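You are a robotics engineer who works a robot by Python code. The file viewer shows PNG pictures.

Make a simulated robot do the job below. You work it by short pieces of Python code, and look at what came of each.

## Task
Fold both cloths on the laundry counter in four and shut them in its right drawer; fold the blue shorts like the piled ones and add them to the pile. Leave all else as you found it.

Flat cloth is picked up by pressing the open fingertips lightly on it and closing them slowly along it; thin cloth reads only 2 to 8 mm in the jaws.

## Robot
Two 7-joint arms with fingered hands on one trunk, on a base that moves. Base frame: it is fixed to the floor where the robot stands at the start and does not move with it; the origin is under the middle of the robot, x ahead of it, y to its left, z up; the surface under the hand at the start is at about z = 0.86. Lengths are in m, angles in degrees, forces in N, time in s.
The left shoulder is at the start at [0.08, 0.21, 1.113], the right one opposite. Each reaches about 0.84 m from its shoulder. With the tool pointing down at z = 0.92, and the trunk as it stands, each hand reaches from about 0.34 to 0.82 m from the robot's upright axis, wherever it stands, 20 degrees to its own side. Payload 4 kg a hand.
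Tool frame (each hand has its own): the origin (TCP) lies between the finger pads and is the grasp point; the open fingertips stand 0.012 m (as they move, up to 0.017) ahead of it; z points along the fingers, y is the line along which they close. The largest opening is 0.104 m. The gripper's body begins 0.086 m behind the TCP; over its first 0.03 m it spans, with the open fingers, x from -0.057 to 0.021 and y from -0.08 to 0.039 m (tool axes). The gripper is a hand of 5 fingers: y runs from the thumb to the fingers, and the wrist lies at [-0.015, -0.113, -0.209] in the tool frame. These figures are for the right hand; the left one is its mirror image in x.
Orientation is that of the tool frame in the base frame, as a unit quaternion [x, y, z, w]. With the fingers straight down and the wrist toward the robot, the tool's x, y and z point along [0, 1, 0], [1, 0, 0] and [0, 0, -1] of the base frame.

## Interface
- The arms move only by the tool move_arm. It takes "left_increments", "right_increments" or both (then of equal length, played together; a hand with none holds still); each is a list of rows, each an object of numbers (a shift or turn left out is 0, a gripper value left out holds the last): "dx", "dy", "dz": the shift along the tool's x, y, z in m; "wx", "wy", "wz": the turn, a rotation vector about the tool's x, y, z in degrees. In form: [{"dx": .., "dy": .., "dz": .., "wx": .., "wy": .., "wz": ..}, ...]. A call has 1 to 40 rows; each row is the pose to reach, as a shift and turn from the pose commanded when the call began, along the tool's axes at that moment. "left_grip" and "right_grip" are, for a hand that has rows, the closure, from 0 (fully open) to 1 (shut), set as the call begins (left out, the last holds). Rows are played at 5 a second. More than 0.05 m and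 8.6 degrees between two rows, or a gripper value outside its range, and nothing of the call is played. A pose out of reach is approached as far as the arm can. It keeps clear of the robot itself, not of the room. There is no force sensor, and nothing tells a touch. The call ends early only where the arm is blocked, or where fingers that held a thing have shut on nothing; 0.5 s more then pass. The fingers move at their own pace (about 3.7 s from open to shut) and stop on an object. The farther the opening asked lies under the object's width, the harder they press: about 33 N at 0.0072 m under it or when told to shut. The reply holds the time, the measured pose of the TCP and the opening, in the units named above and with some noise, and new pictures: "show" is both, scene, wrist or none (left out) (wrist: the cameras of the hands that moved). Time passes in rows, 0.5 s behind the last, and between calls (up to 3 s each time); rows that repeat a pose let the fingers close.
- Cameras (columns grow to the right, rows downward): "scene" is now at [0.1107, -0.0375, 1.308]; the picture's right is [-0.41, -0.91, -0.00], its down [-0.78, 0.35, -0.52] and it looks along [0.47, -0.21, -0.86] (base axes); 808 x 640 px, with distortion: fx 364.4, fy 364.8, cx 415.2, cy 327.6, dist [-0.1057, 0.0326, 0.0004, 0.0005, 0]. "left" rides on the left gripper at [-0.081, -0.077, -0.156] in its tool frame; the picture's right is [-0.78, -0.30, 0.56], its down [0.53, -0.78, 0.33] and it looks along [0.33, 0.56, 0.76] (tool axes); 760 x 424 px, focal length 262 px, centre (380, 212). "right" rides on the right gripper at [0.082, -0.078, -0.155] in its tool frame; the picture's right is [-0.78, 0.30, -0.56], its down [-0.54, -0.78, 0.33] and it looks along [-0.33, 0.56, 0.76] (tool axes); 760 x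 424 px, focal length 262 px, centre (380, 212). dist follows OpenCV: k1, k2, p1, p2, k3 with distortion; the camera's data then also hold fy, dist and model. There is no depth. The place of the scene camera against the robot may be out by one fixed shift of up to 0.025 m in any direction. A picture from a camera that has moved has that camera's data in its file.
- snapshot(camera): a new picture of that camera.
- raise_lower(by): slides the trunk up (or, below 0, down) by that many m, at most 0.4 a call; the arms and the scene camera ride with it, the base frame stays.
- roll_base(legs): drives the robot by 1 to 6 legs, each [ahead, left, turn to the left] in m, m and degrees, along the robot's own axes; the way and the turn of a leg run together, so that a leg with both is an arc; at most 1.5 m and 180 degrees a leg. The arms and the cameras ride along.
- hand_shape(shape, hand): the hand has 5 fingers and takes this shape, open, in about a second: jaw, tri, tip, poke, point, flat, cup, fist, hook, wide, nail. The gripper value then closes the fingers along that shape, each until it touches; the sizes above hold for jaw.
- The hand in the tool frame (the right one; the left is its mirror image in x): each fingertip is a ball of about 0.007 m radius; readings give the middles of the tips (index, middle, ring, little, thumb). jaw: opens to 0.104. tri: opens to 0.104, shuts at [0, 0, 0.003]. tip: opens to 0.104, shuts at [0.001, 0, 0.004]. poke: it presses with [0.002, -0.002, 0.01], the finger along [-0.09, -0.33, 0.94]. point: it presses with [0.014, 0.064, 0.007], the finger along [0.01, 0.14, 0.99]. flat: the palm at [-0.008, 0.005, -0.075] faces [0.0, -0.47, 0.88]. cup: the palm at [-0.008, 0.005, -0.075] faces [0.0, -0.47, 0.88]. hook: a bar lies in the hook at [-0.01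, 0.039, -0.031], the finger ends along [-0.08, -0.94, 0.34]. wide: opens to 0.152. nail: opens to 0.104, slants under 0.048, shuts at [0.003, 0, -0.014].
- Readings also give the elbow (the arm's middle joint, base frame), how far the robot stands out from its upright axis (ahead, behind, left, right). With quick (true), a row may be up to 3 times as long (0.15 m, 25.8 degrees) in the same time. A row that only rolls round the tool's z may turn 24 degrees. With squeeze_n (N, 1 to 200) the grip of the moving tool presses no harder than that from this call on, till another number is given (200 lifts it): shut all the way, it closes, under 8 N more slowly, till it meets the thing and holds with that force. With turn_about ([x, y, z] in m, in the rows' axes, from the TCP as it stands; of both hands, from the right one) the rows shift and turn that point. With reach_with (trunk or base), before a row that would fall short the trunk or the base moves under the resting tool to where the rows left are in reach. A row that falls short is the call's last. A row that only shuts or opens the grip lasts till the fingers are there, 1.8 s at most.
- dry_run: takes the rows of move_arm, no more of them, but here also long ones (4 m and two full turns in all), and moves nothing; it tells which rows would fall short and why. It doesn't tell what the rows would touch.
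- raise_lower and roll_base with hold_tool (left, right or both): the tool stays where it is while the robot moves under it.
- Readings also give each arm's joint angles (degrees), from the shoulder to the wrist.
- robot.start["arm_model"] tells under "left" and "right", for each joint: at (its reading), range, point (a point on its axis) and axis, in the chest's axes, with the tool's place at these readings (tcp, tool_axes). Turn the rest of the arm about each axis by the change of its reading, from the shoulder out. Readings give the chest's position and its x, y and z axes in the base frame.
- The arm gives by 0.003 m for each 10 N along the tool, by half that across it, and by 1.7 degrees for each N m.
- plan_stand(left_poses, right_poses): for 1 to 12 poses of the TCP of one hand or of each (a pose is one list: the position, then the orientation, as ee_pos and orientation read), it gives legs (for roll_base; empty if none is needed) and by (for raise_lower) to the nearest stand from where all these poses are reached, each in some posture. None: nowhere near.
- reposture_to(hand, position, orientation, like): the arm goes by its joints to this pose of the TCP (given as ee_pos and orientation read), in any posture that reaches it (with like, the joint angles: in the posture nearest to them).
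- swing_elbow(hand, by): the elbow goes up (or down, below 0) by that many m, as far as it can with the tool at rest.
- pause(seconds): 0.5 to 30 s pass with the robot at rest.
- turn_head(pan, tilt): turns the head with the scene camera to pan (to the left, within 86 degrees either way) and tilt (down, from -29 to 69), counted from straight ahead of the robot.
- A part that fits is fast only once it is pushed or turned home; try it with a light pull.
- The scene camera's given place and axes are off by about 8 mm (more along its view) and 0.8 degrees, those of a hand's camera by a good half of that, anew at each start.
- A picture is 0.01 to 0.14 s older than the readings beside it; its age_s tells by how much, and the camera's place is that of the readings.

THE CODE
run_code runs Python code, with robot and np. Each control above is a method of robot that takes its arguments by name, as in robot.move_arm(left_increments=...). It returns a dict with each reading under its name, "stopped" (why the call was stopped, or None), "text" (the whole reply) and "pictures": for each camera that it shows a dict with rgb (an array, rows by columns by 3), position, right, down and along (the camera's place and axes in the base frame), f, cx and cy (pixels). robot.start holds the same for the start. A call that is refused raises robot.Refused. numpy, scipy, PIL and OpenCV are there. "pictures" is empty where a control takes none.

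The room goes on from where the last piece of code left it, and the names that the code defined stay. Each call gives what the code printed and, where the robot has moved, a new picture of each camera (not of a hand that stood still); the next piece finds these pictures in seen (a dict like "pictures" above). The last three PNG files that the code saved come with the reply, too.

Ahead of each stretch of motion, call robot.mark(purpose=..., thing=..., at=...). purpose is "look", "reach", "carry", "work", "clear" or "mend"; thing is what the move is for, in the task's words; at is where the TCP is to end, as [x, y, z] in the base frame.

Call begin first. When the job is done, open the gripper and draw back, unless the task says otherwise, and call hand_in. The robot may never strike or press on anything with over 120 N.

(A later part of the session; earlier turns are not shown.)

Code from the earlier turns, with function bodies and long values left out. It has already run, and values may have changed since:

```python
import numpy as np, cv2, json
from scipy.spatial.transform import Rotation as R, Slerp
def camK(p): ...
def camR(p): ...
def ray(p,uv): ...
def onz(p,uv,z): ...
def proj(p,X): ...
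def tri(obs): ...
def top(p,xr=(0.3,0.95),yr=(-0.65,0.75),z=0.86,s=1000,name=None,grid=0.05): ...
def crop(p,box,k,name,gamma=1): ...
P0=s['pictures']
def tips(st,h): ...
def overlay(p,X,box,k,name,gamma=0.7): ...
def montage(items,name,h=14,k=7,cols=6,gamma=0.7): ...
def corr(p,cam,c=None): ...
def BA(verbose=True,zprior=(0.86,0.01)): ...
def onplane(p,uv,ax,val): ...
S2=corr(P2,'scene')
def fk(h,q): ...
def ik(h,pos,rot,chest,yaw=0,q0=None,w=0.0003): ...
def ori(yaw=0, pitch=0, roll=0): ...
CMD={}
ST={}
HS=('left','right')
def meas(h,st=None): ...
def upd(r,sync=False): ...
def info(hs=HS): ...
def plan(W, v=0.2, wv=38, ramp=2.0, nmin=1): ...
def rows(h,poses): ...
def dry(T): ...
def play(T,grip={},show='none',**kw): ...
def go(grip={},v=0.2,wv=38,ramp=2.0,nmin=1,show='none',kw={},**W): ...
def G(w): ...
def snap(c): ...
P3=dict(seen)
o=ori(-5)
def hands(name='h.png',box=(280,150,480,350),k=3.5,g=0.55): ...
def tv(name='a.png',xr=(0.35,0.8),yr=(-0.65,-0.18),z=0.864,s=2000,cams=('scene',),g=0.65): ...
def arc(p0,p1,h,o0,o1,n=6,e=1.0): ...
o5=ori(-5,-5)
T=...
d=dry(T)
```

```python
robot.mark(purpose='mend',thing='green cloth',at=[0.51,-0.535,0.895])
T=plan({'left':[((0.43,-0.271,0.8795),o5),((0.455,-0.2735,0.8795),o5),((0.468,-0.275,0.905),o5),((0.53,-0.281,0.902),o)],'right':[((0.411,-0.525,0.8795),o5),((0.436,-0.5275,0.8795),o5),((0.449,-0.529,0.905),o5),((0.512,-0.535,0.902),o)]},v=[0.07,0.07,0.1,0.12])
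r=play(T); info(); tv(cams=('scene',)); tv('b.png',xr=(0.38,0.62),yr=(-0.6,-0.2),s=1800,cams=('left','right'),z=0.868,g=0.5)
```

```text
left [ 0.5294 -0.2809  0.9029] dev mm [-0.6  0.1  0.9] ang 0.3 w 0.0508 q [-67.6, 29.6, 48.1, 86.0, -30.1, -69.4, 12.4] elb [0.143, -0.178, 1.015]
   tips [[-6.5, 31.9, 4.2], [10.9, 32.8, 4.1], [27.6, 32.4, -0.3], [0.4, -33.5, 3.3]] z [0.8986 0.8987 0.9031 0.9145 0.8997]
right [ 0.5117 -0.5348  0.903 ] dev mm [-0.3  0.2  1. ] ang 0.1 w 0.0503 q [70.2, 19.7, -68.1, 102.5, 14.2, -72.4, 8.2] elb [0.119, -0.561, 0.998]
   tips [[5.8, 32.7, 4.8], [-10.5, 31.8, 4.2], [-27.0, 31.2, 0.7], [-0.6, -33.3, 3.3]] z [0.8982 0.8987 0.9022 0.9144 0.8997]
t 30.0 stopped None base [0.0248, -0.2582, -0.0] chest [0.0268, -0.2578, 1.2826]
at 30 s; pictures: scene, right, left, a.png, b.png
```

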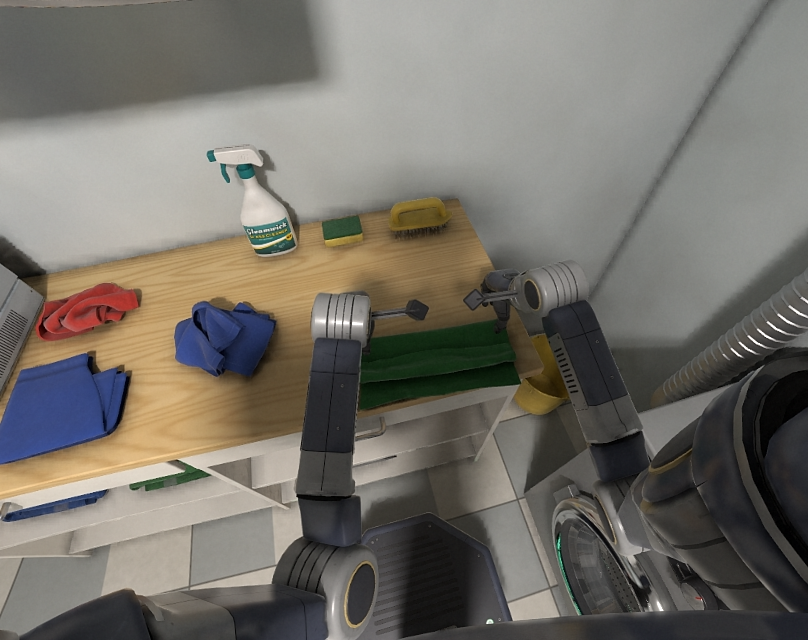

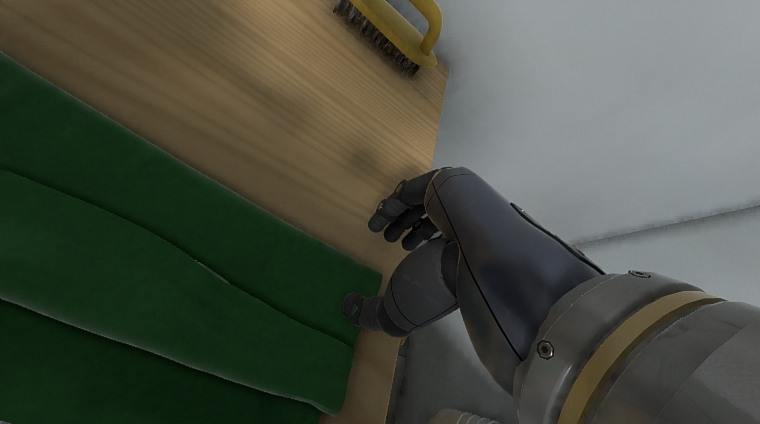

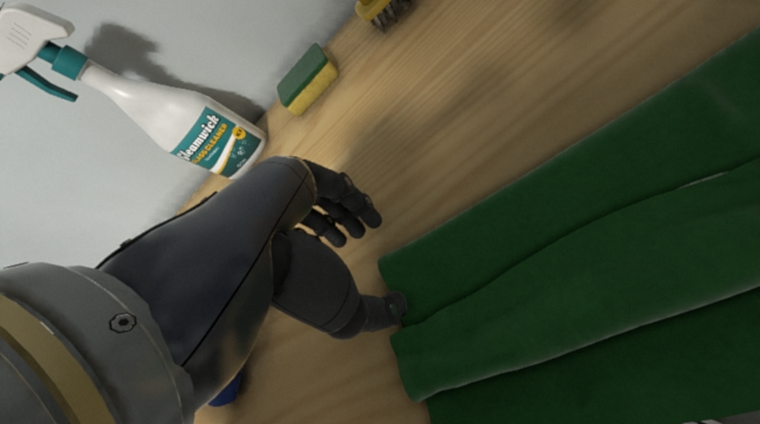

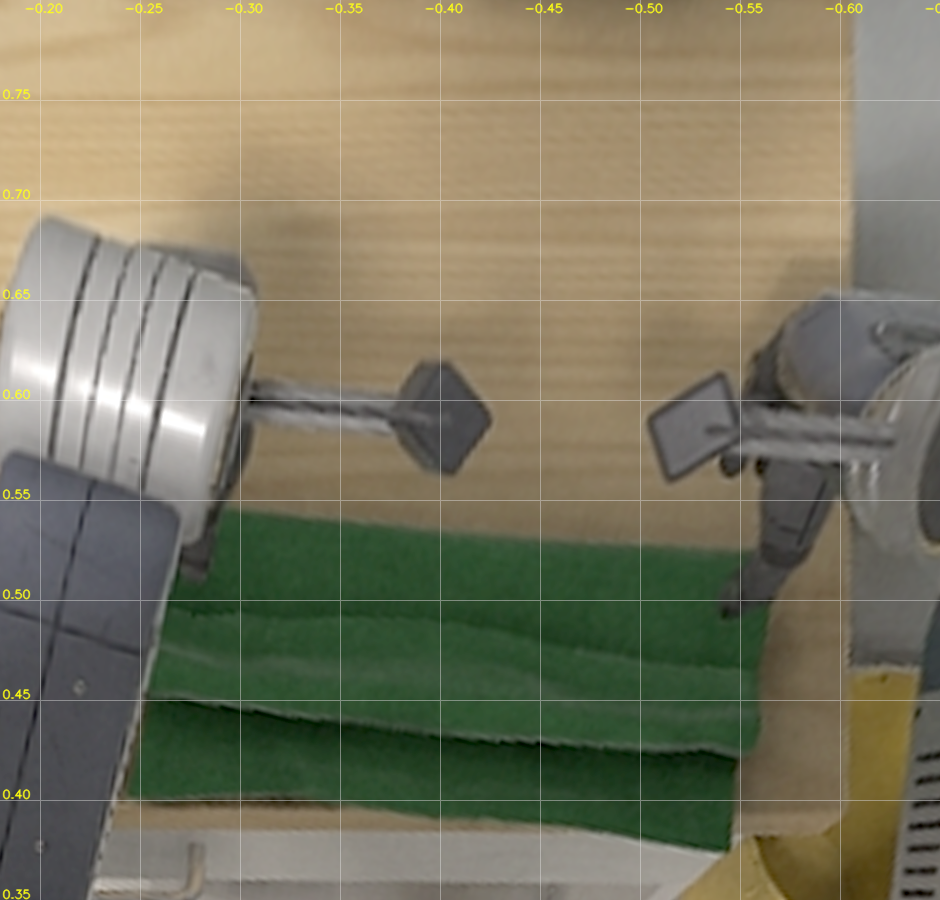

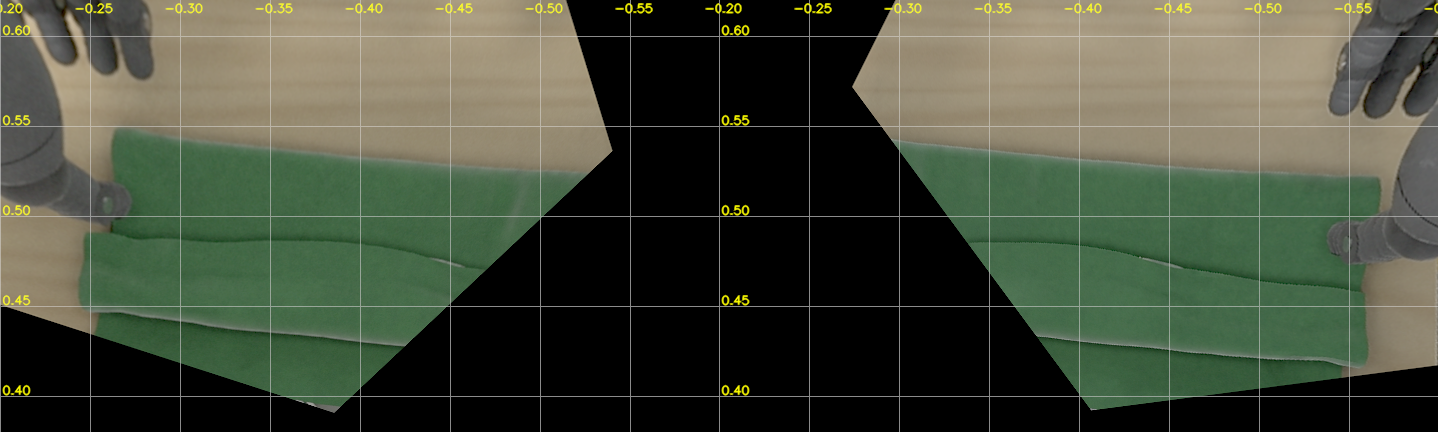

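```python
o3=ori(-5,-3)
r=go(left=[((0.530,-0.286,0.8712),o3)],right=[((0.506,-0.544,0.8712),o3)],grip={'left':G(0.037),'right':G(0.037)},v=0.05); info()
r=play({h:[CMD[h]]*8 for h in HS},grip={'left':1,'right':1}); info(); hands()
```

```text
left [ 0.5301 -0.2854  0.8743] dev mm [0.1 0.6 3.1] ang 0.2 w 0.037 q [-66.0, 30.0, 48.0, 80.2, -30.1, -67.1, 13.6] elb [0.147, -0.179, 1.016]
   tips [[-5.8, 24.7, 4.2], [10.5, 25.7, 4.1], [27.7, 26.0, 0.2], [0.6, -25.1, 3.1]] z [0.8689 0.869  0.8729 0.8855 0.8725]
right [ 0.5055 -0.5434  0.8736] dev mm [-0.5  0.6  2.4] ang 0.2 w 0.0357 q [71.4, 18.4, -68.2, 98.1, 14.3, -70.5, 5.3] elb [0.115, -0.555, 0.9959]
   tips [[5.5, 26.1, 4.7], [-10.4, 25.2, 3.5], [-28.1, 25.6, -0.2], [1.2, -25.1, 3.3]] z [0.8676 0.8688 0.8726 0.8842 0.8716]
t 31.7 stopped None base [0.0248, -0.2582, -0.0] chest [0.0261, -0.2573, 1.2827]
left [ 0.5297 -0.2861  0.8751] dev mm [-0.3 -0.1  3.9] ang 0.4 w 0.0 q [-66.0, 30.1, 47.9, 80.2, -30.1, -67.1, 13.6] elb [0.147, -0.179, 1.016]
   tips [[-5.5, 0.7, 3.3], [12.1, -0.9, 4.4], [27.4, 0.6, 0.0], [0.2, -12.9, 3.0]] z [0.8718 0.8708 0.8751 0.8873 0.8727]
right [ 0.5048 -0.5436  0.874 ] dev mm [-1.2  0.4  2.8] ang 0.2 w 0.0 q [71.4, 18.4, -68.1, 98.1, 14.4, -70.5, 5.3] elb [0.115, -0.556, 0.996]
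   tips [[5.5, 1.7, 4.5], [-9.8, 0.3, 3.3], [-28.2, 0.2, -0.6], [0.4, -13.5, 2.9]] z [0.8694 0.8707 0.8747 0.8857 0.8718]
t 35.2 stopped None base [0.0248, -0.2582, -0.0] chest [0.0253, -0.2574, 1.2826]
at 35 s; pictures: scene, right, left, h.png
```

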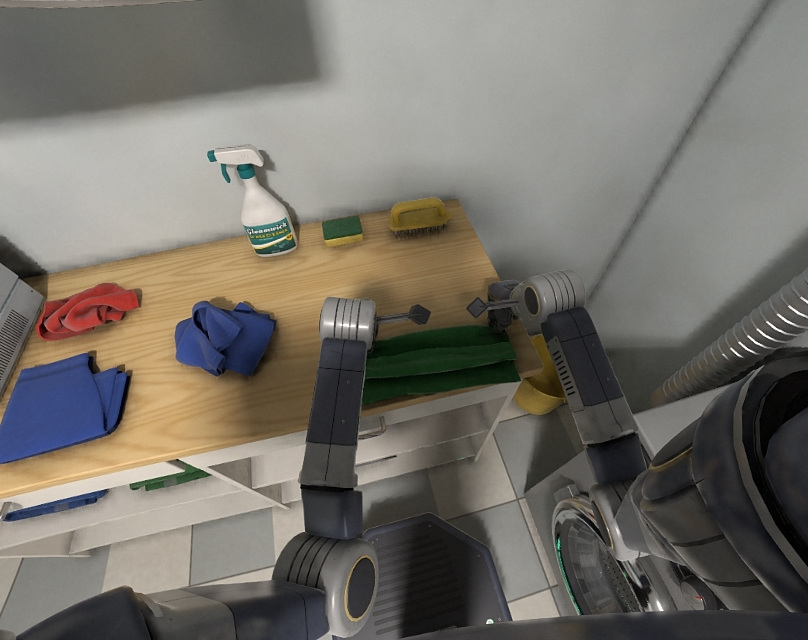

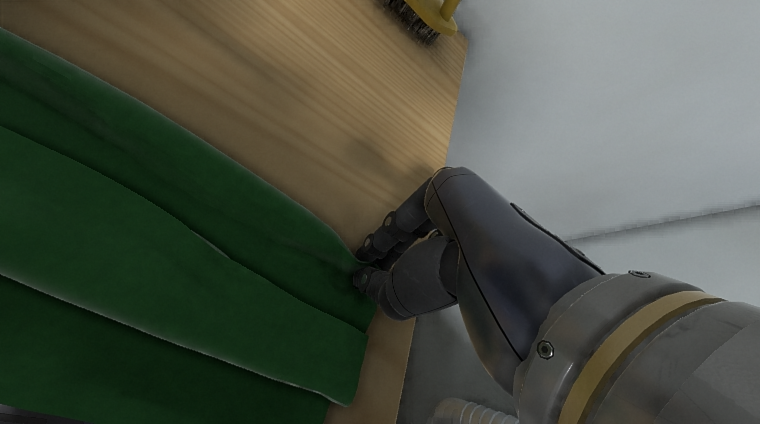

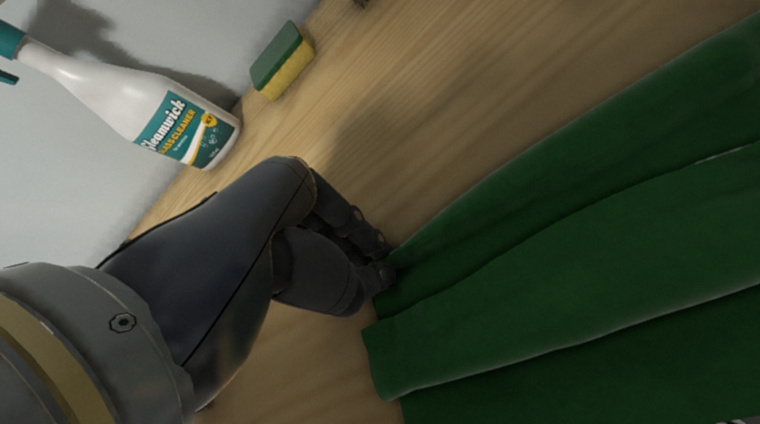

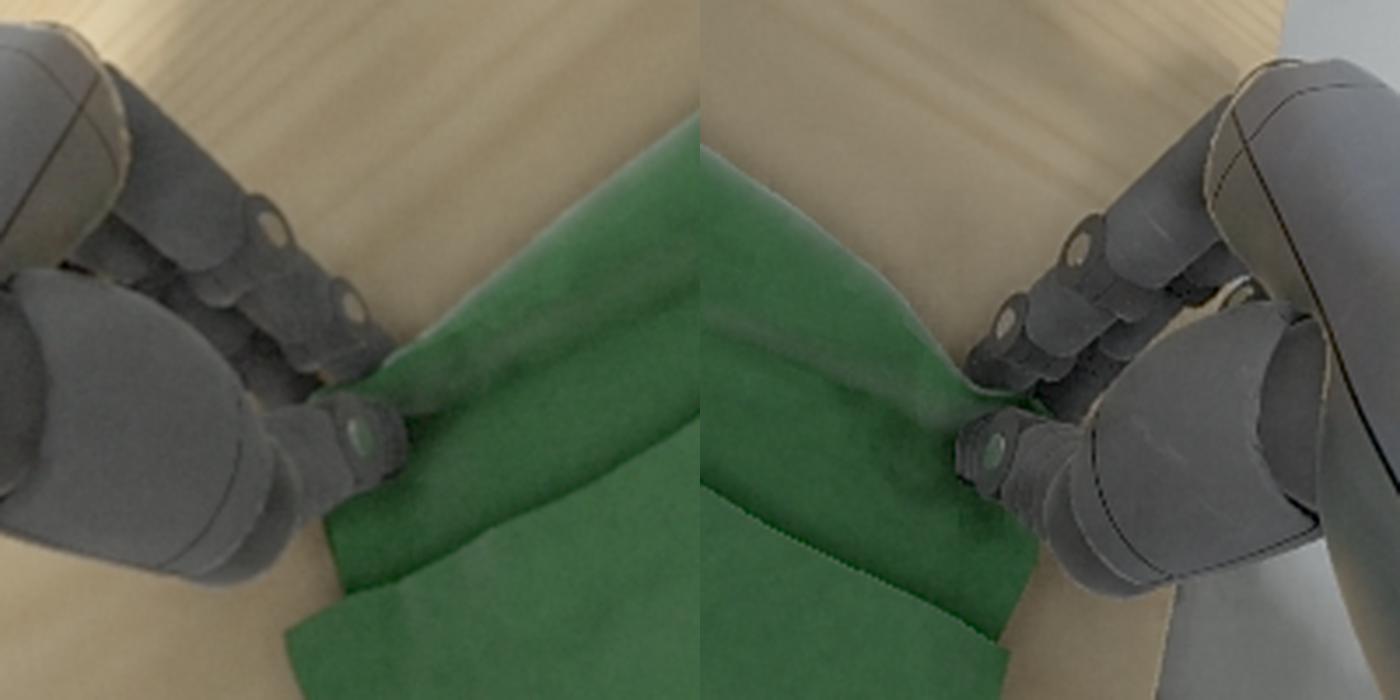

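```python
robot.mark(purpose='mend',thing='green cloth',at=[0.48,-0.49,1.04])
T=plan({'left':[((0.52,-0.284,0.92),o3),((0.47,-0.232,1.045),ori(0,0))],'right':[((0.498,-0.542,0.92),o3),((0.47,-0.490,1.045),ori(0,0))]},v=0.12)
r=play(T); info()
```

```text
left [ 0.4692 -0.2324  1.0463] dev mm [-0.8 -0.4  1.3] ang 0.2 w 0.0 q [-69.2, 36.5, 43.4, 112.0, -38.6, -97.6, 4.3] elb [0.151, -0.207, 1.034]
   tips [[-6.4, 2.1, 4.4], [12.1, -0.9, 4.4], [27.4, 0.6, 0.0], [0.2, -12.9, 3.0]] z [1.0419 1.0419 1.0463 1.0578 1.0433]
right [ 0.4695 -0.4899  1.0459] dev mm [-0.5  0.1  0.9] ang 0.4 w 0.0 q [57.0, 37.1, -58.1, 122.3, 27.7, -100.6, 21.7] elb [0.184, -0.621, 1.038]
   tips [[5.5, 1.7, 4.5], [-9.8, -0.2, 4.3], [-28.2, 0.2, -0.6], [0.0, -12.4, 3.4]] z [1.0414 1.0416 1.0464 1.0575 1.0426]
t 38.0 stopped None base [0.0248, -0.2582, -0.0] chest [0.027, -0.258, 1.2833]
at 38 s; pictures: scene, right, left
```

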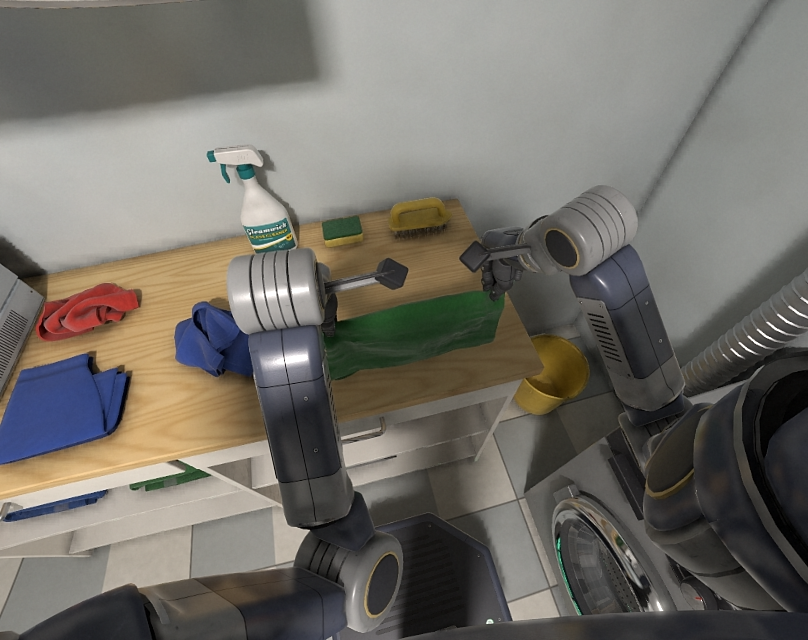

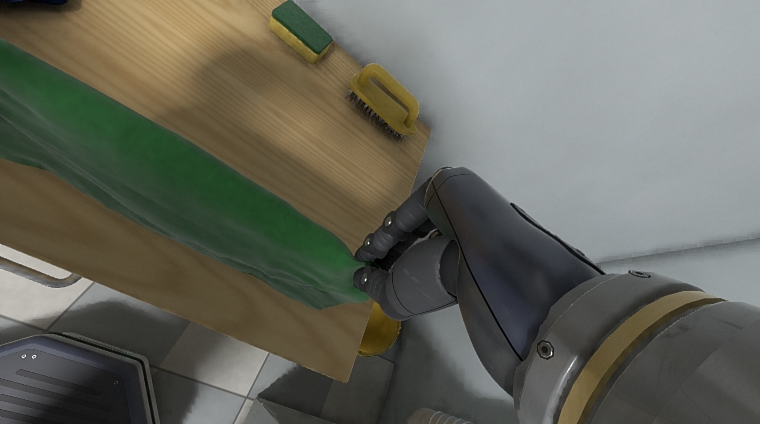

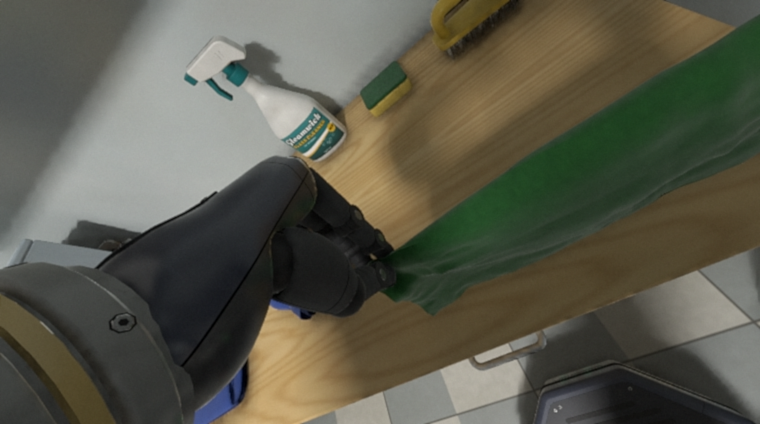

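```python
robot.mark(purpose='work',thing='green cloth',at=[0.565,-0.44,0.882])
W={h:[((0.432,y+dy,1.022),ori(0,3)),((0.445,y,0.992),ori(0,2)),((0.51,y,0.932),ori(0,-3)),((0.568,y,0.882),ori(0,-8))] for h,y,dy in (('left',-0.182,-0.004),('right',-0.440,-0.004))}
T=plan(W,v=0.09)
d=dry(T)
if 'every row is in reach' in d['text']:
    r=play(T); info(); tv(yr=(-0.55,-0.08))
```

```text
17 rows; dry: every row is in reach
left fingertips at the last pose, as now bent (base frame): [[0.569, -0.187, 0.879], [0.567, -0.169, 0.879], [0.567, -0.153, 0.883], [0.57, -0.138, 0.895], [0.554, -0.181, 0.882]]
right fingertips at the last pose, as now bent (base frame): [[0.568, -0.433, 0.879], [0.567, -0.449, 0.879], [0.567, -0.467, 0.883], [0.571, -0.481, 0.894], [0.554, -0.439, 0.882]]
left [ 0.5676 -0.1816  0.8835] dev mm [-0.4  0.4  1.5] ang 0.3 w 0.0 q [-52.0, 34.7, 53.1, 80.5, -26.7, -72.3, -1.8] elb [0.191, -0.183, 1.029]
   tips [[-6.4, 2.1, 4.4], [12.1, -0.9, 4.4], [27.4, 0.6, 0.0], [0.2, -12.9, 3.0]] z [0.8789 0.8792 0.8833 0.8946 0.8823]
right [ 0.5673 -0.4401  0.8828] dev mm [-0.7 -0.1  0.8] ang 0.3 w 0.0 q [40.6, 36.5, -64.9, 85.0, 20.4, -74.0, 26.4] elb [0.223, -0.592, 1.036]
   tips [[5.5, 1.7, 4.5], [-9.8, -0.2, 4.3], [-28.2, 0.2, -0.6], [0.0, -12.4, 3.4]] z [0.8781 0.8786 0.8834 0.8942 0.8811]
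t 42.0 stopped None base [0.0248, -0.2582, -0.0] chest [0.0275, -0.2575, 1.2824]
at 42 s; pictures: scene, right, left, a.png
```

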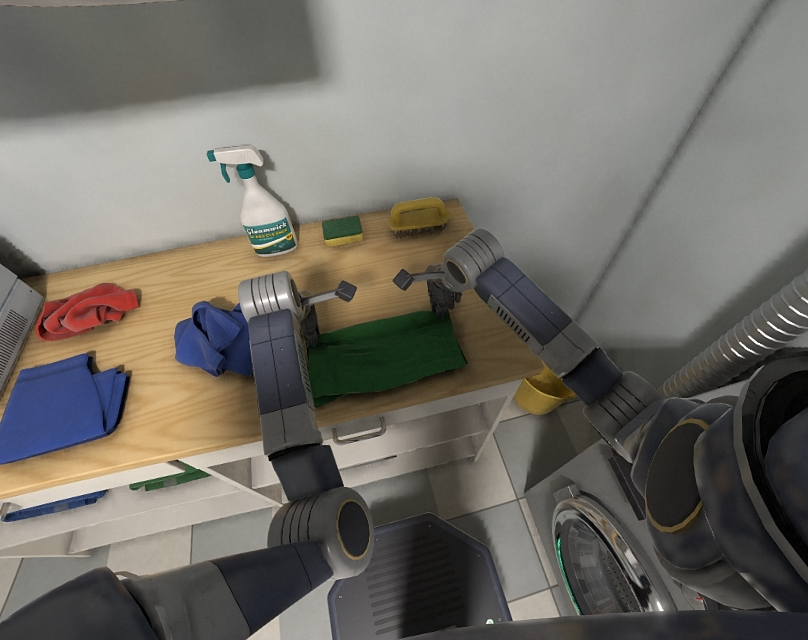

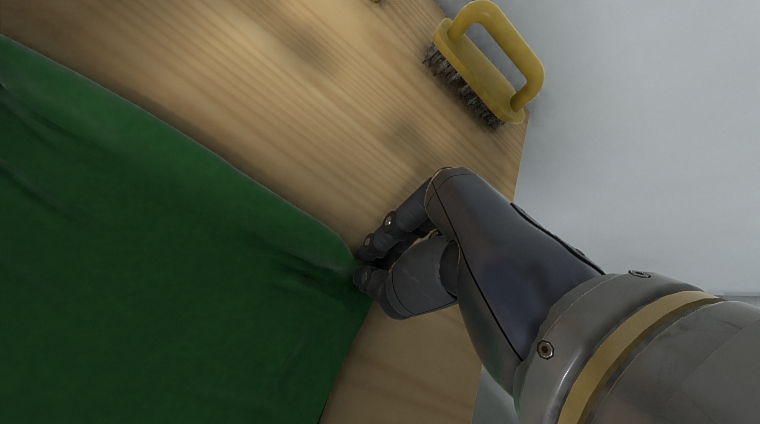

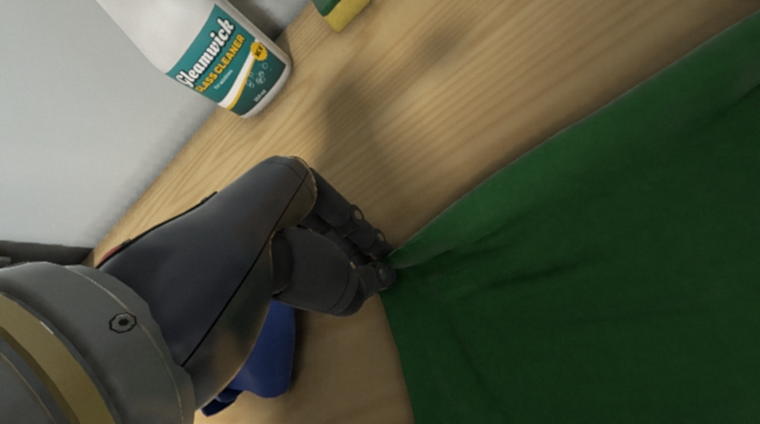

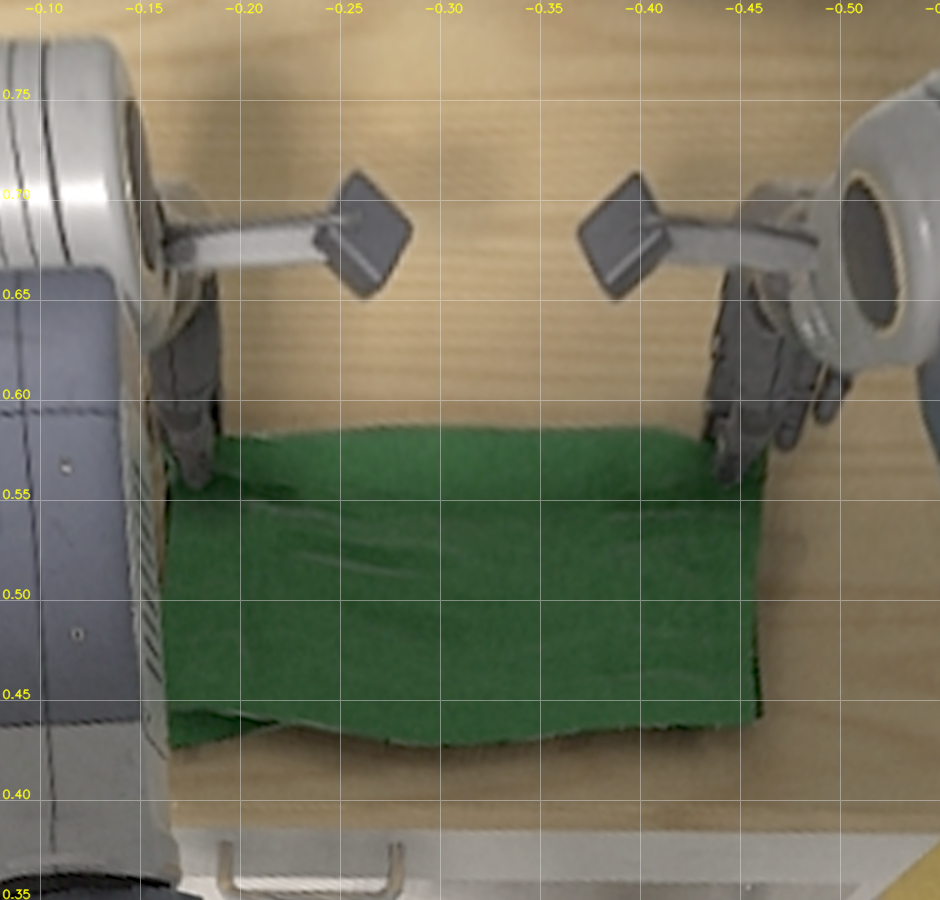

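```python
robot.mark(purpose='clear',thing='green cloth',at=[0.58,-0.40,0.97])
r=go(left=[((0.574,-0.182,0.888),ori(0,-8))],right=[((0.574,-0.440,0.888),ori(0,-8))],grip={'left':G(0.04),'right':G(0.034)},nmin=5)
T=plan({'left':[((0.578,-0.178,0.93),ori(-5,-4)),((0.56,-0.08,1.0),ori(-60,0))],'right':[((0.578,-0.44,0.93),ori(0,0)),((0.56,-0.42,0.98),ori(0,25))]},v=0.15)
d=dry(T)
if 'every row is in reach' in d['text']:
    r=play(T); info(); tv(yr=(-0.55,-0.08))
```

```text
11 rows; dry: every row is in reach
left fingertips at the last pose, as now bent (base frame): [[0.567, -0.106, 0.997], [0.582, -0.098, 0.997], [0.597, -0.09, 1.001], [0.611, -0.083, 1.013], [0.545, -0.055, 0.998]]
right fingertips at the last pose, as now bent (base frame): [[0.583, -0.413, 0.988], [0.582, -0.43, 0.987], [0.581, -0.446, 0.991], [0.578, -0.462, 1.003], [0.538, -0.419, 0.968]]
left [ 0.5592 -0.0791  1.0012] dev mm [-0.8  0.9  1.2] ang 0.2 w 0.0398 q [-18.5, 46.7, 45.2, 83.7, 5.4, -111.8, -76.1] elb [0.298, -0.126, 1.067]
   tips [[-5.5, 26.4, 3.7], [10.8, 28.0, 3.7], [27.8, 28.4, -0.6], [-0.5, -28.4, 3.0]] z [0.9975 0.9975 1.0019 1.0128 0.9982]
right [ 0.5589 -0.4199  0.9809] dev mm [-1.1  0.1  0.9] ang 0.1 w 0.0351 q [63.3, 12.2, -77.9, 111.0, -8.4, -54.4, 22.1] elb [0.114, -0.528, 0.989]
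   tips [[6.1, 24.9, 4.3], [-10.2, 25.1, 3.9], [-27.0, 23.9, 0.1], [-0.3, -25.0, 4.2]] z [0.9875 0.9879 0.9909 1.003  0.9666]
t 47.5 stopped None base [0.0248, -0.2582, -0.0] chest [0.0275, -0.2568, 1.2825]
at 48 s; pictures: scene, right, left, a.png
```

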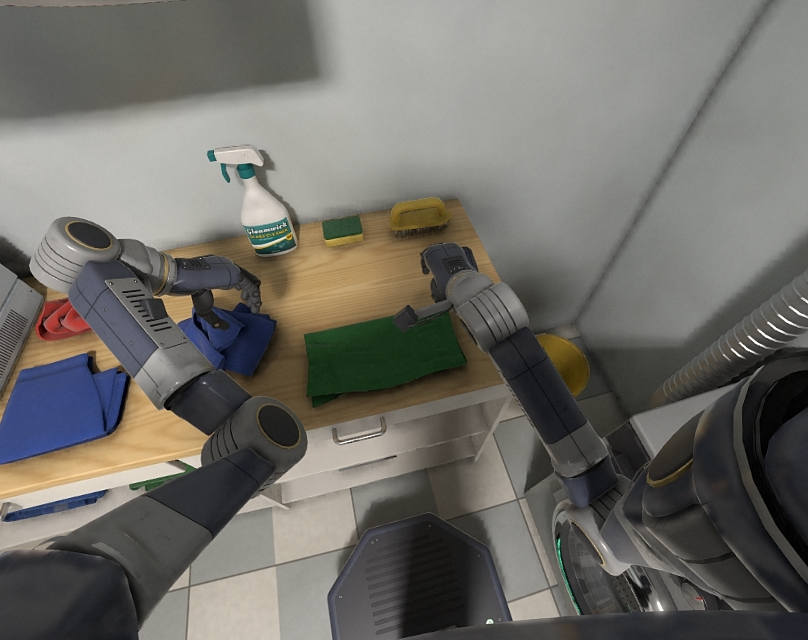

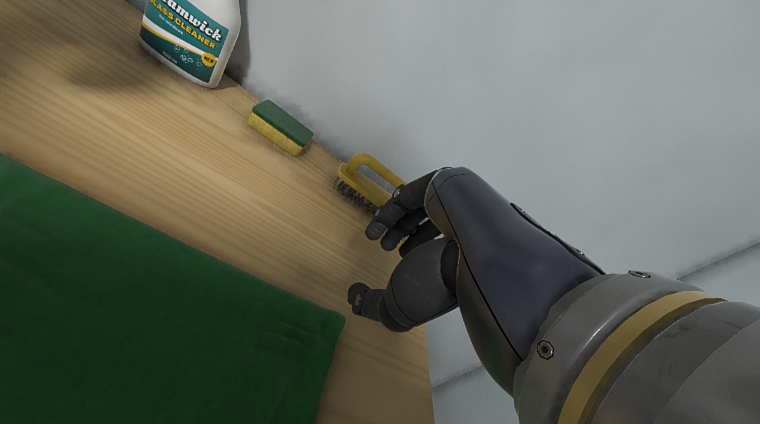

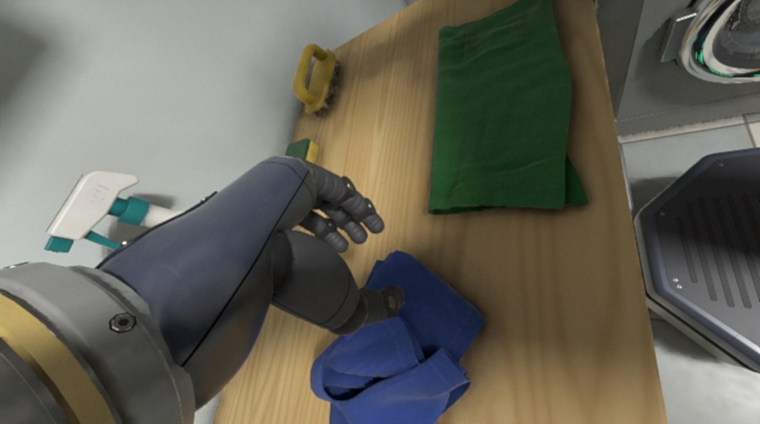

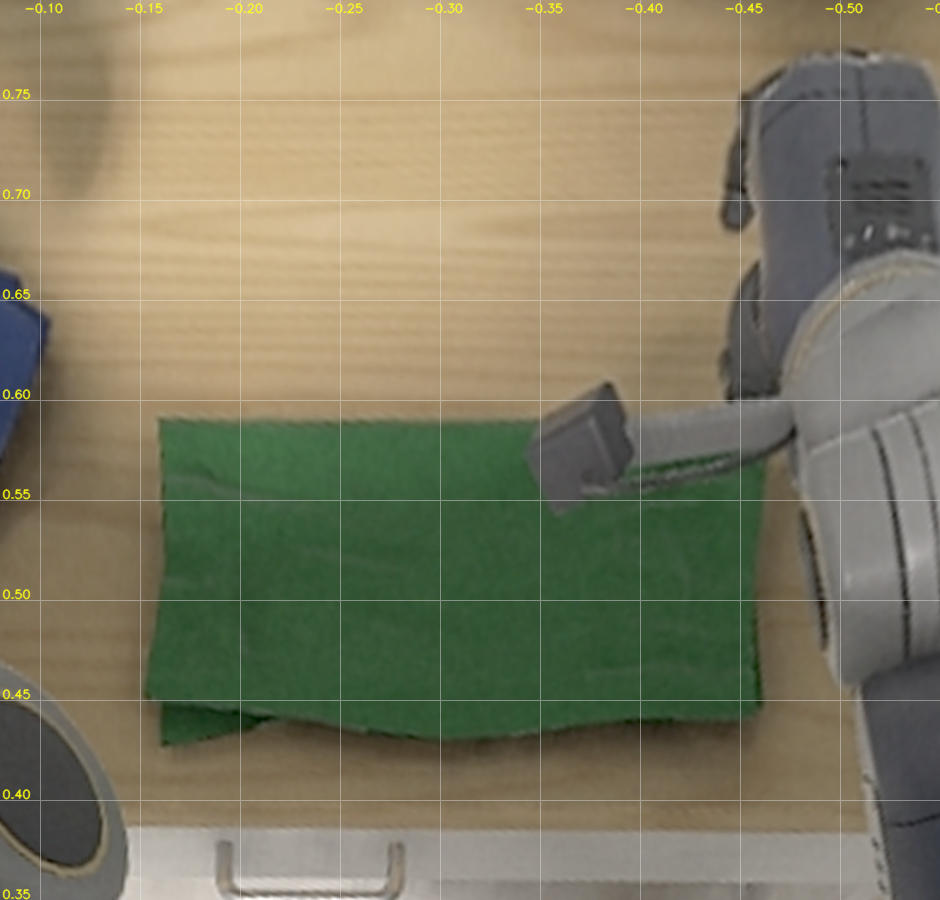

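```python
P4={c:snap(c) for c in ('scene','left','right')}
crop(P4['left'],(400,0,640,230),4.5,'a.png',0.5)
crop(P4['scene'],(290,290,490,460),5.5,'b.png',0.5)
L3=corr(P3['left'],'left');R0=corr(P0['right'],'right')
a=overlay(L3,[],(430,310,540,375),5,None) if False else None
montage([('l3a',L3,(462,358)),('l3b',L3,(512,341)),('r0a',R0,(173,230)),('r0b',R0,(272,276)),('s4a',P4['scene'],(338,442)),('s4b',P4['scene'],(383,432))],'c.png',h=14,k=8)
```

```text
at 48 s; pictures: a.png, b.png, c.png
```

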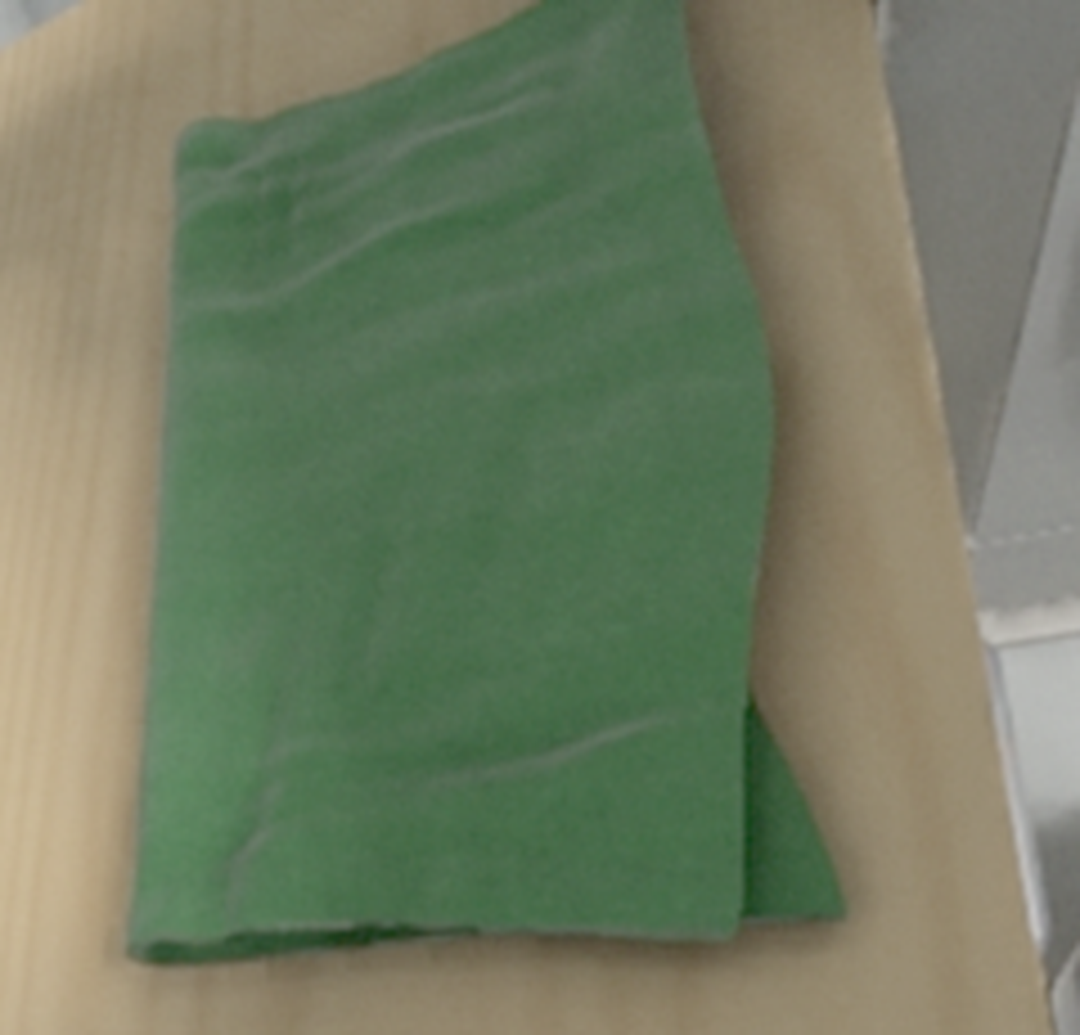

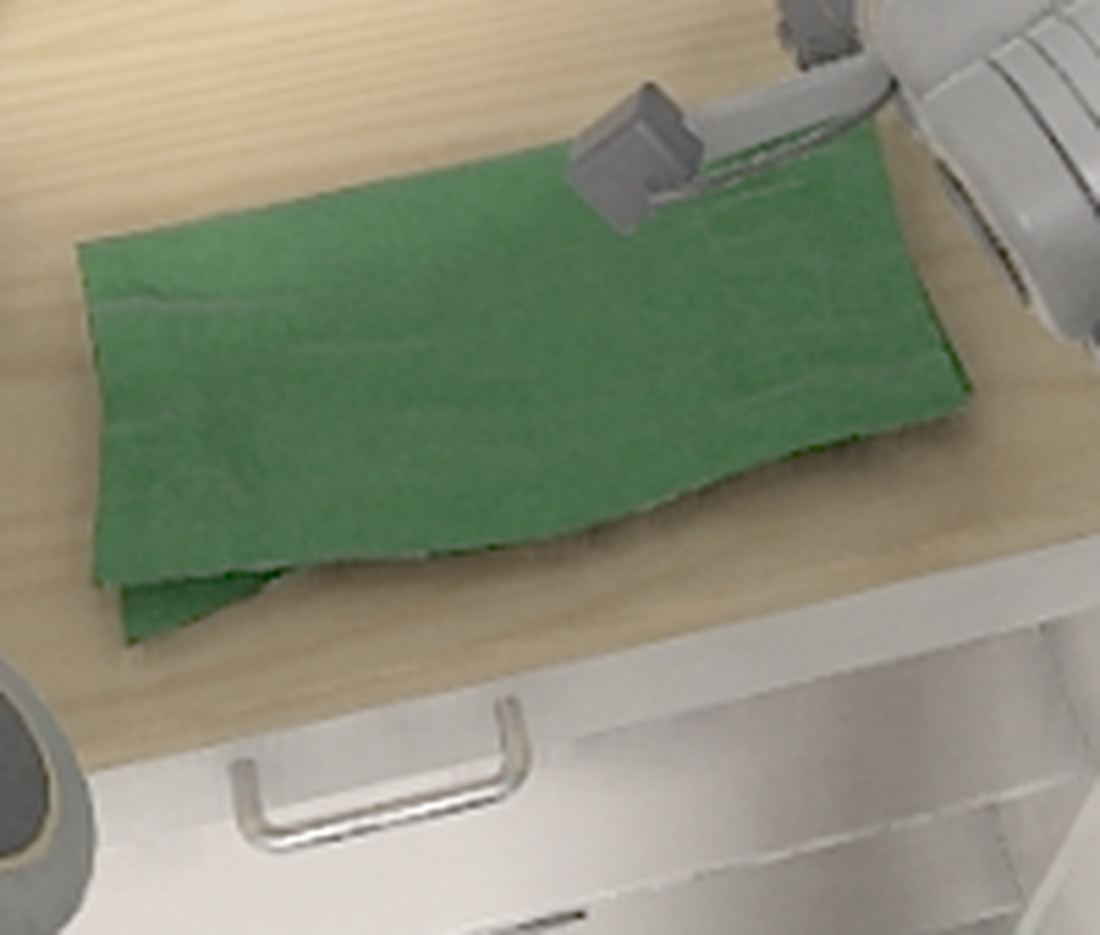

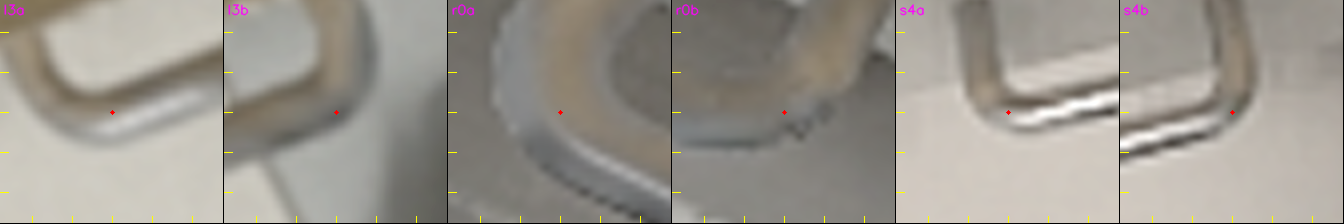

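```python
for p,uvs in ((L3,[(462,358),(509,340)]),(R0,[(180,238),(268,275)]),(P4['scene'],[(342,441.5),(379,433.5)]),(S2,[(268,455),(298,416)])):
    print([onz(p,uvs,z)[:,:2].round(4).tolist() for z in (0.755,0.763,0.77)])
for ch in ([-0.2,-0.258,1.283],[-0.2,-0.258,1.2],[-0.17,-0.2,1.22]):
  print(ch); q=ST['right_joint angles']
  for p,oo in [((0.33,-0.3,0.9),ori(0,40)),((0.38,-0.225,0.763),ori(0,55)),((0.35,-0.225,0.763),ori(0,55)),((0.25,-0.225,0.763),ori(0,25)),((0.12,-0.225,0.763),ori(0,0))]:
    q,e,ea,pts=ik('right',p,oo,np.array(ch),q0=q); print(p,np.round(q),round(e,4),round(ea,1),'elbow',pts[3],'wrist',pts[5])
for ch in ([-0.02,-0.3,1.283],[-0.02,-0.3,1.2]):
  for h,p,oo in [('right',(0.565,-0.31,0.875),ori(90)),('left',(0.46,-0.31,0.875),ori(-90)),('right',(0.565,-0.31,1.04),ori(90)),('left',(0.46,-0.31,1.04),ori(-90)),('left',(0.565,-0.31,0.875),ori(-90)),('right',(0.46,-0.31,0.875),ori(90))]:
    q,e,ea,pts=ik(h,p,oo,np.array(ch),q0=ST[h+'_joint angles']); print(ch,h,p,np.round(q),round(e,4),round(ea,1),'elbow',pts[3])
for ch in ([-0.12,-0.3,1.283],[-0.12,-0.3,1.2],[-0.02,-0.3,1.283]):
  for h,p,oo in [('right',(0.33,-0.31,0.73),ori(90)),('left',(0.22,-0.31,0.73),ori(-90)),('right',(0.33,-0.31,1.04),ori(90)),('left',(0.22,-0.31,1.04),ori(-90))]:
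    q,e,ea,pts=ik(h,p,oo,np.array(ch),q0=ST[h+'_joint angles']); print(ch,h,p,np.round(q),round(e,4),round(ea,1),'elbow',pts[3])
```

```text
[[[0.386, -0.1864], [0.3846, -0.2642]], [[0.3858, -0.1891], [0.3844, -0.2656]], [[0.3857, -0.1914], [0.3843, -0.2668]]]
[[[0.3855, -0.1922], [0.3907, -0.2758]], [[0.3838, -0.1936], [0.3889, -0.2748]], [[0.3824, -0.1947], [0.3873, -0.2739]]]
[[[0.3886, -0.1899], [0.3862, -0.2658]], [[0.3859, -0.1908], [0.3836, -0.2659]], [[0.3835, -0.1917], [0.3812, -0.266]]]
[[[0.3893, -0.1855], [0.3878, -0.2664]], [[0.3848, -0.184], [0.3834, -0.2638]], [[0.3809, -0.1827], [0.3795, -0.2615]]]
[-0.2, -0.258, 1.283]
(0.33, -0.3, 0.9) [ 48.  -5. -76.  88. -74. -30.  73.] 0.0001 0.0 elbow [-0.1561 -0.4575  0.9849] wrist [ 0.1086 -0.315   0.9876]
(0.38, -0.225, 0.763) [-37.  35. -68.   4. -68. -65. 154.] 0.003 0.9 elbow [ 0.0206 -0.3822  1.0325] wrist [ 0.1426 -0.2425  0.7958]
(0.35, -0.225, 0.763) [-33.  31. -69.  13. -69. -71. 149.] 0.0 0.0 elbow [ 0.0121 -0.402   1.0221] wrist [ 0.1135 -0.2399  0.7901]
(0.25, -0.225, 0.763) [ -3.   6. -55.  67. -64. -52.  93.] 0.0 0.0 elbow [-0.1012 -0.4819  0.984 ] wrist [ 0.0587 -0.2399  0.9047]
(0.12, -0.225, 0.763) [ -3.  -7. -52.  88. -38. -64.  65.] 0.0 0.0 elbow [-0.1674 -0.4849  0.9869] wrist [ 0.0065 -0.24    0.9723]
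[-0.2, -0.258, 1.2]
(0.33, -0.3, 0.9) [ 43.   8. -82. 102. -51. -48.  60.] 0.0 0.0 elbow [-0.1062 -0.5079  0.9031] wrist [ 0.1086 -0.3151  0.9874]
(0.38, -0.225, 0.763) [ -5.  31. -81.  45. -71. -68. 127.] 0.0001 0.0 elbow [ 0.03   -0.474   0.9412] wrist [ 0.1435 -0.24    0.7902]
(0.35, -0.225, 0.763) [ -1.  27. -83.  51. -73. -70. 125.] 0.0 0.0 elbow [ 0.0122 -0.4849  0.932 ] wrist [ 0.1135 -0.24    0.7901]
(0.25, -0.225, 0.763) [ 22.  23. -98.  85. -40. -72.  89.] 0.0 0.0 elbow [-0.0175 -0.53    0.9258] wrist [ 0.0587 -0.24    0.9047]
(0.12, -0.225, 0.763) [  29.   18. -105.  102.  -19.  -89.   77.] 0.0 0.0 elbow [-0.0454 -0.5309  0.917 ] wrist [ 0.0065 -0.24    0.9723]
[-0.17, -0.2, 1.22]
(0.33, -0.3, 0.9) [ 48. -23. -54. 108. -29. -17.  11.] 0.0 0.0 elbow [-0.1894 -0.3247  0.9487] wrist [ 0.1086 -0.315   0.9874]
(0.38, -0.225, 0.763) [ 93. -30. -76.  53. -29.  41.  -7.] 0.0001 0.0 elbow [-0.1022 -0.2535  0.9631] wrist [ 0.1435 -0.2401  0.7902]
(0.35, -0.225, 0.763) [ 83. -31. -67.  58. -28.  41.  -7.] 0.0 0.0 elbow [-0.1301 -0.2533  0.9658] wrist [ 0.1135 -0.24    0.7901]
(0.25, -0.225, 0.763) [ 59. -45. -51.  92. -29.  -3.  -9.] 0.0 0.0 elbow [-0.2192 -0.2255  1.0187] wrist [ 0.0587 -0.24    0.9047]
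(0.12, -0.225, 0.763) [ 54. -63. -44. 109. -35. -26. -14.] 0.0 0.0 elbow [-0.263  -0.194   1.0974] wrist [ 0.0065 -0.24    0.9723]
[-0.02, -0.3, 1.283] right (0.565, -0.31, 0.875) [  1.  56. -38.  33.  67. -74. -80.] 0.0001 0.0 elbow [ 0.2977 -0.5261  1.1027]
[-0.02, -0.3, 1.283] left (0.46, -0.31, 0.875) [-39.  36.  41.  68.  14. -95. -86.] 0.0 0.0 elbow [ 0.179  -0.2015  1.0319]
[-0.02, -0.3, 1.283] right (0.565, -0.31, 1.04) [  6.  67. -39.  49.  71. -89. -62.] 0.0001 0.0 elbow [ 0.3249 -0.5488  1.1508]
[-0.02, -0.3, 1.283] left (0.46, -0.31, 1.04) [ -21.   46.   11.   81.   31. -113.  -61.] 0.0 0.0 elbow [ 0.2438 -0.1657  1.0594]
[-0.02, -0.3, 1.283] left (0.565, -0.31, 0.875) [-22.  57.  39.  30.   5. -82. -92.] 0.0 0.0 elbow [ 0.2802 -0.1912  1.1082]
[-0.02, -0.3, 1.283] right (0.46, -0.31, 0.875) [ 21.  41. -59.  70.  66. -74. -61.] 0.0 0.0 elbow [ 0.229  -0.5932  1.0511]
[-0.02, -0.3, 1.2] right (0.565, -0.31, 0.875) [  5.  60. -41.  44.  69. -82. -69.] 0.0001 0.0 elbow [ 0.3085 -0.5444  1.0379]
[-0.02, -0.3, 1.2] left (0.46, -0.31, 0.875) [ -39.   42.   39.   77.   12. -107.  -80.] 0.0 0.0 elbow [ 0.1988 -0.2167  0.9672]
[-0.02, -0.3, 1.2] right (0.565, -0.31, 1.04) [  5.  75. -35.  48.  72. -97. -57.] 0.0001 0.0 elbow [ 0.3423 -0.5428  1.1087]
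[-0.02, -0.3, 1.2] left (0.46, -0.31, 1.04) [  -6.   57.  -14.   80.   53. -113.  -44.] 0.0 0.0 elbow [ 0.2995 -0.1079  1.0217]
[-0.02, -0.3, 1.2] left (0.565, -0.31, 0.875) [-25.  60.  37.  42.   5. -94. -86.] 0.0 0.0 elbow [ 0.283  -0.2051  1.0379]
[-0.02, -0.3, 1.2] right (0.46, -0.31, 0.875) [ 21.  48. -56.  78.  69. -82. -52.] 0.0 0.0 elbow [ 0.252  -0.6024  0.9909]
[-0.12, -0.3, 1.283] right (0.33, -0.31, 0.73) [ 17.  31. -58.  51.  67. -58. -80.] 0.0001 0.0 elbow [ 0.0936 -0.5668  1.0215]
[-0.12, -0.3, 1.283] left (0.22, -0.31, 0.73) [-45.   4.  26.  74.  36. -69. -82.] 0.0 0.0 elbow [-0.0455 -0.0972  0.9824]
[-0.12, -0.3, 1.283] right (0.33, -0.31, 1.04) [ 23.  54. -54.  90.  73. -90. -39.] 0.0 0.0 elbow [ 0.1689 -0.6136  1.0967]
[-0.12, -0.3, 1.283] left (0.22, -0.31, 1.04) [  -6.   28.  -19.  113.   47. -113.  -37.] 0.0001 0.0 elbow [ 0.084  -0.0947  1.0099]
[-0.12, -0.3, 1.2] right (0.33, -0.31, 0.73) [ 25.  34. -64.  68.  64. -67. -66.] 0.0 0.0 elbow [ 0.0961 -0.5922  0.9469]
[-0.12, -0.3, 1.2] left (0.22, -0.31, 0.73) [-45.   4.  25.  90.  33. -81. -72.] 0.0 0.0 elbow [-0.0457 -0.0965  0.8994]
[-0.12, -0.3, 1.2] right (0.33, -0.31, 1.04) [ 19.  64. -47.  89.  80. -98. -32.] 0.0 0.0 elbow [ 0.2035 -0.6062  1.0569]
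[-0.12, -0.3, 1.2] left (0.22, -0.31, 1.04) [   5.   49.  -32.  112.   67. -113.  -17.] 0.0 0.0 elbow [ 0.171  -0.0589  0.9896]
[-0.02, -0.3, 1.283] right (0.33, -0.31, 0.73) [ 49.  16. -85.  74.  53. -60. -73.] 0.0 0.0 elbow [ 0.0957 -0.5823  0.9945]
[-0.02, -0.3, 1.283] left (0.22, -0.31, 0.73) [-36. -13.   3.  89.  37. -59. -72.] 0.0 0.0 elbow [-0.0139 -0.0375  0.9955]
[-0.02, -0.3, 1.283] right (0.33, -0.31, 1.04) [ 32.  47. -64. 112.  71. -91. -26.] 0.0 0.0 elbow [ 0.2289 -0.6369  1.0721]
[-0.02, -0.3, 1.283] left (0.22, -0.31, 1.04) [   2.   18.  -37.  131.   44. -113.  -24.] 0.0001 0.0 elbow [ 0.1366 -0.0734  0.993 ]
at 48 s; pictures: none, as the robot has not moved
```

```python
robot.mark(purpose='reach',thing='right drawer',at=[0.388,-0.213,0.761])
r=upd(robot.roll_base(legs=[[-0.20,0.0,0]]),True); info()
BAR=np.array([0.385,-0.213,0.763])
def hp(x,pitch,back=0,deep=0.004,yaw=0):
    oo=ori(yaw,pitch); return (np.array([x,BAR[1],BAR[2]])+oo.apply([0,0,deep-back]),oo)
T=plan({'right':[((0.32,-0.29,0.87),ori(0,45)),hp(0.385,55,0.05),hp(0.385,55),hp(0.35,55),hp(0.24,25),hp(0.125,5)]})
d=dry(T)
```

```text
left [ 0.3589 -0.0783  1.0012] dev mm [0. 0. 0.] ang 0.0 w 0.0398 q [-18.5, 46.7, 45.2, 83.6, 5.4, -111.8, -76.1] elb [0.098, -0.126, 1.067]
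   tips [[-5.5, 26.4, 3.7], [10.8, 28.0, 3.7], [27.8, 28.4, -0.6], [-0.5, -28.4, 3.0]] z [0.9975 0.9975 1.0019 1.0128 0.9982]
right [ 0.359  -0.4182  0.9804] dev mm [0. 0. 0.] ang 0.0 w 0.0351 q [63.2, 12.1, -77.9, 110.9, -8.5, -54.3, 22.2] elb [-0.086, -0.528, 0.988]
   tips [[6.1, 24.9, 4.3], [-10.2, 25.1, 3.9], [-27.0, 23.9, 0.1], [-0.3, -25.0, 4.2]] z [0.987  0.9875 0.9904 1.0025 0.9661]
t 49.7 stopped None base [-0.1764, -0.2544, 0.3] chest [-0.1727, -0.2567, 1.2825]
19 rows; dry: every row is in reach
right fingertips at the last pose, as now bent (base frame): [[0.152, -0.207, 0.757], [0.151, -0.224, 0.757], [0.15, -0.24, 0.761], [0.152, -0.256, 0.774], [0.102, -0.212, 0.754]]
at 50 s; pictures: scene, right, left
```

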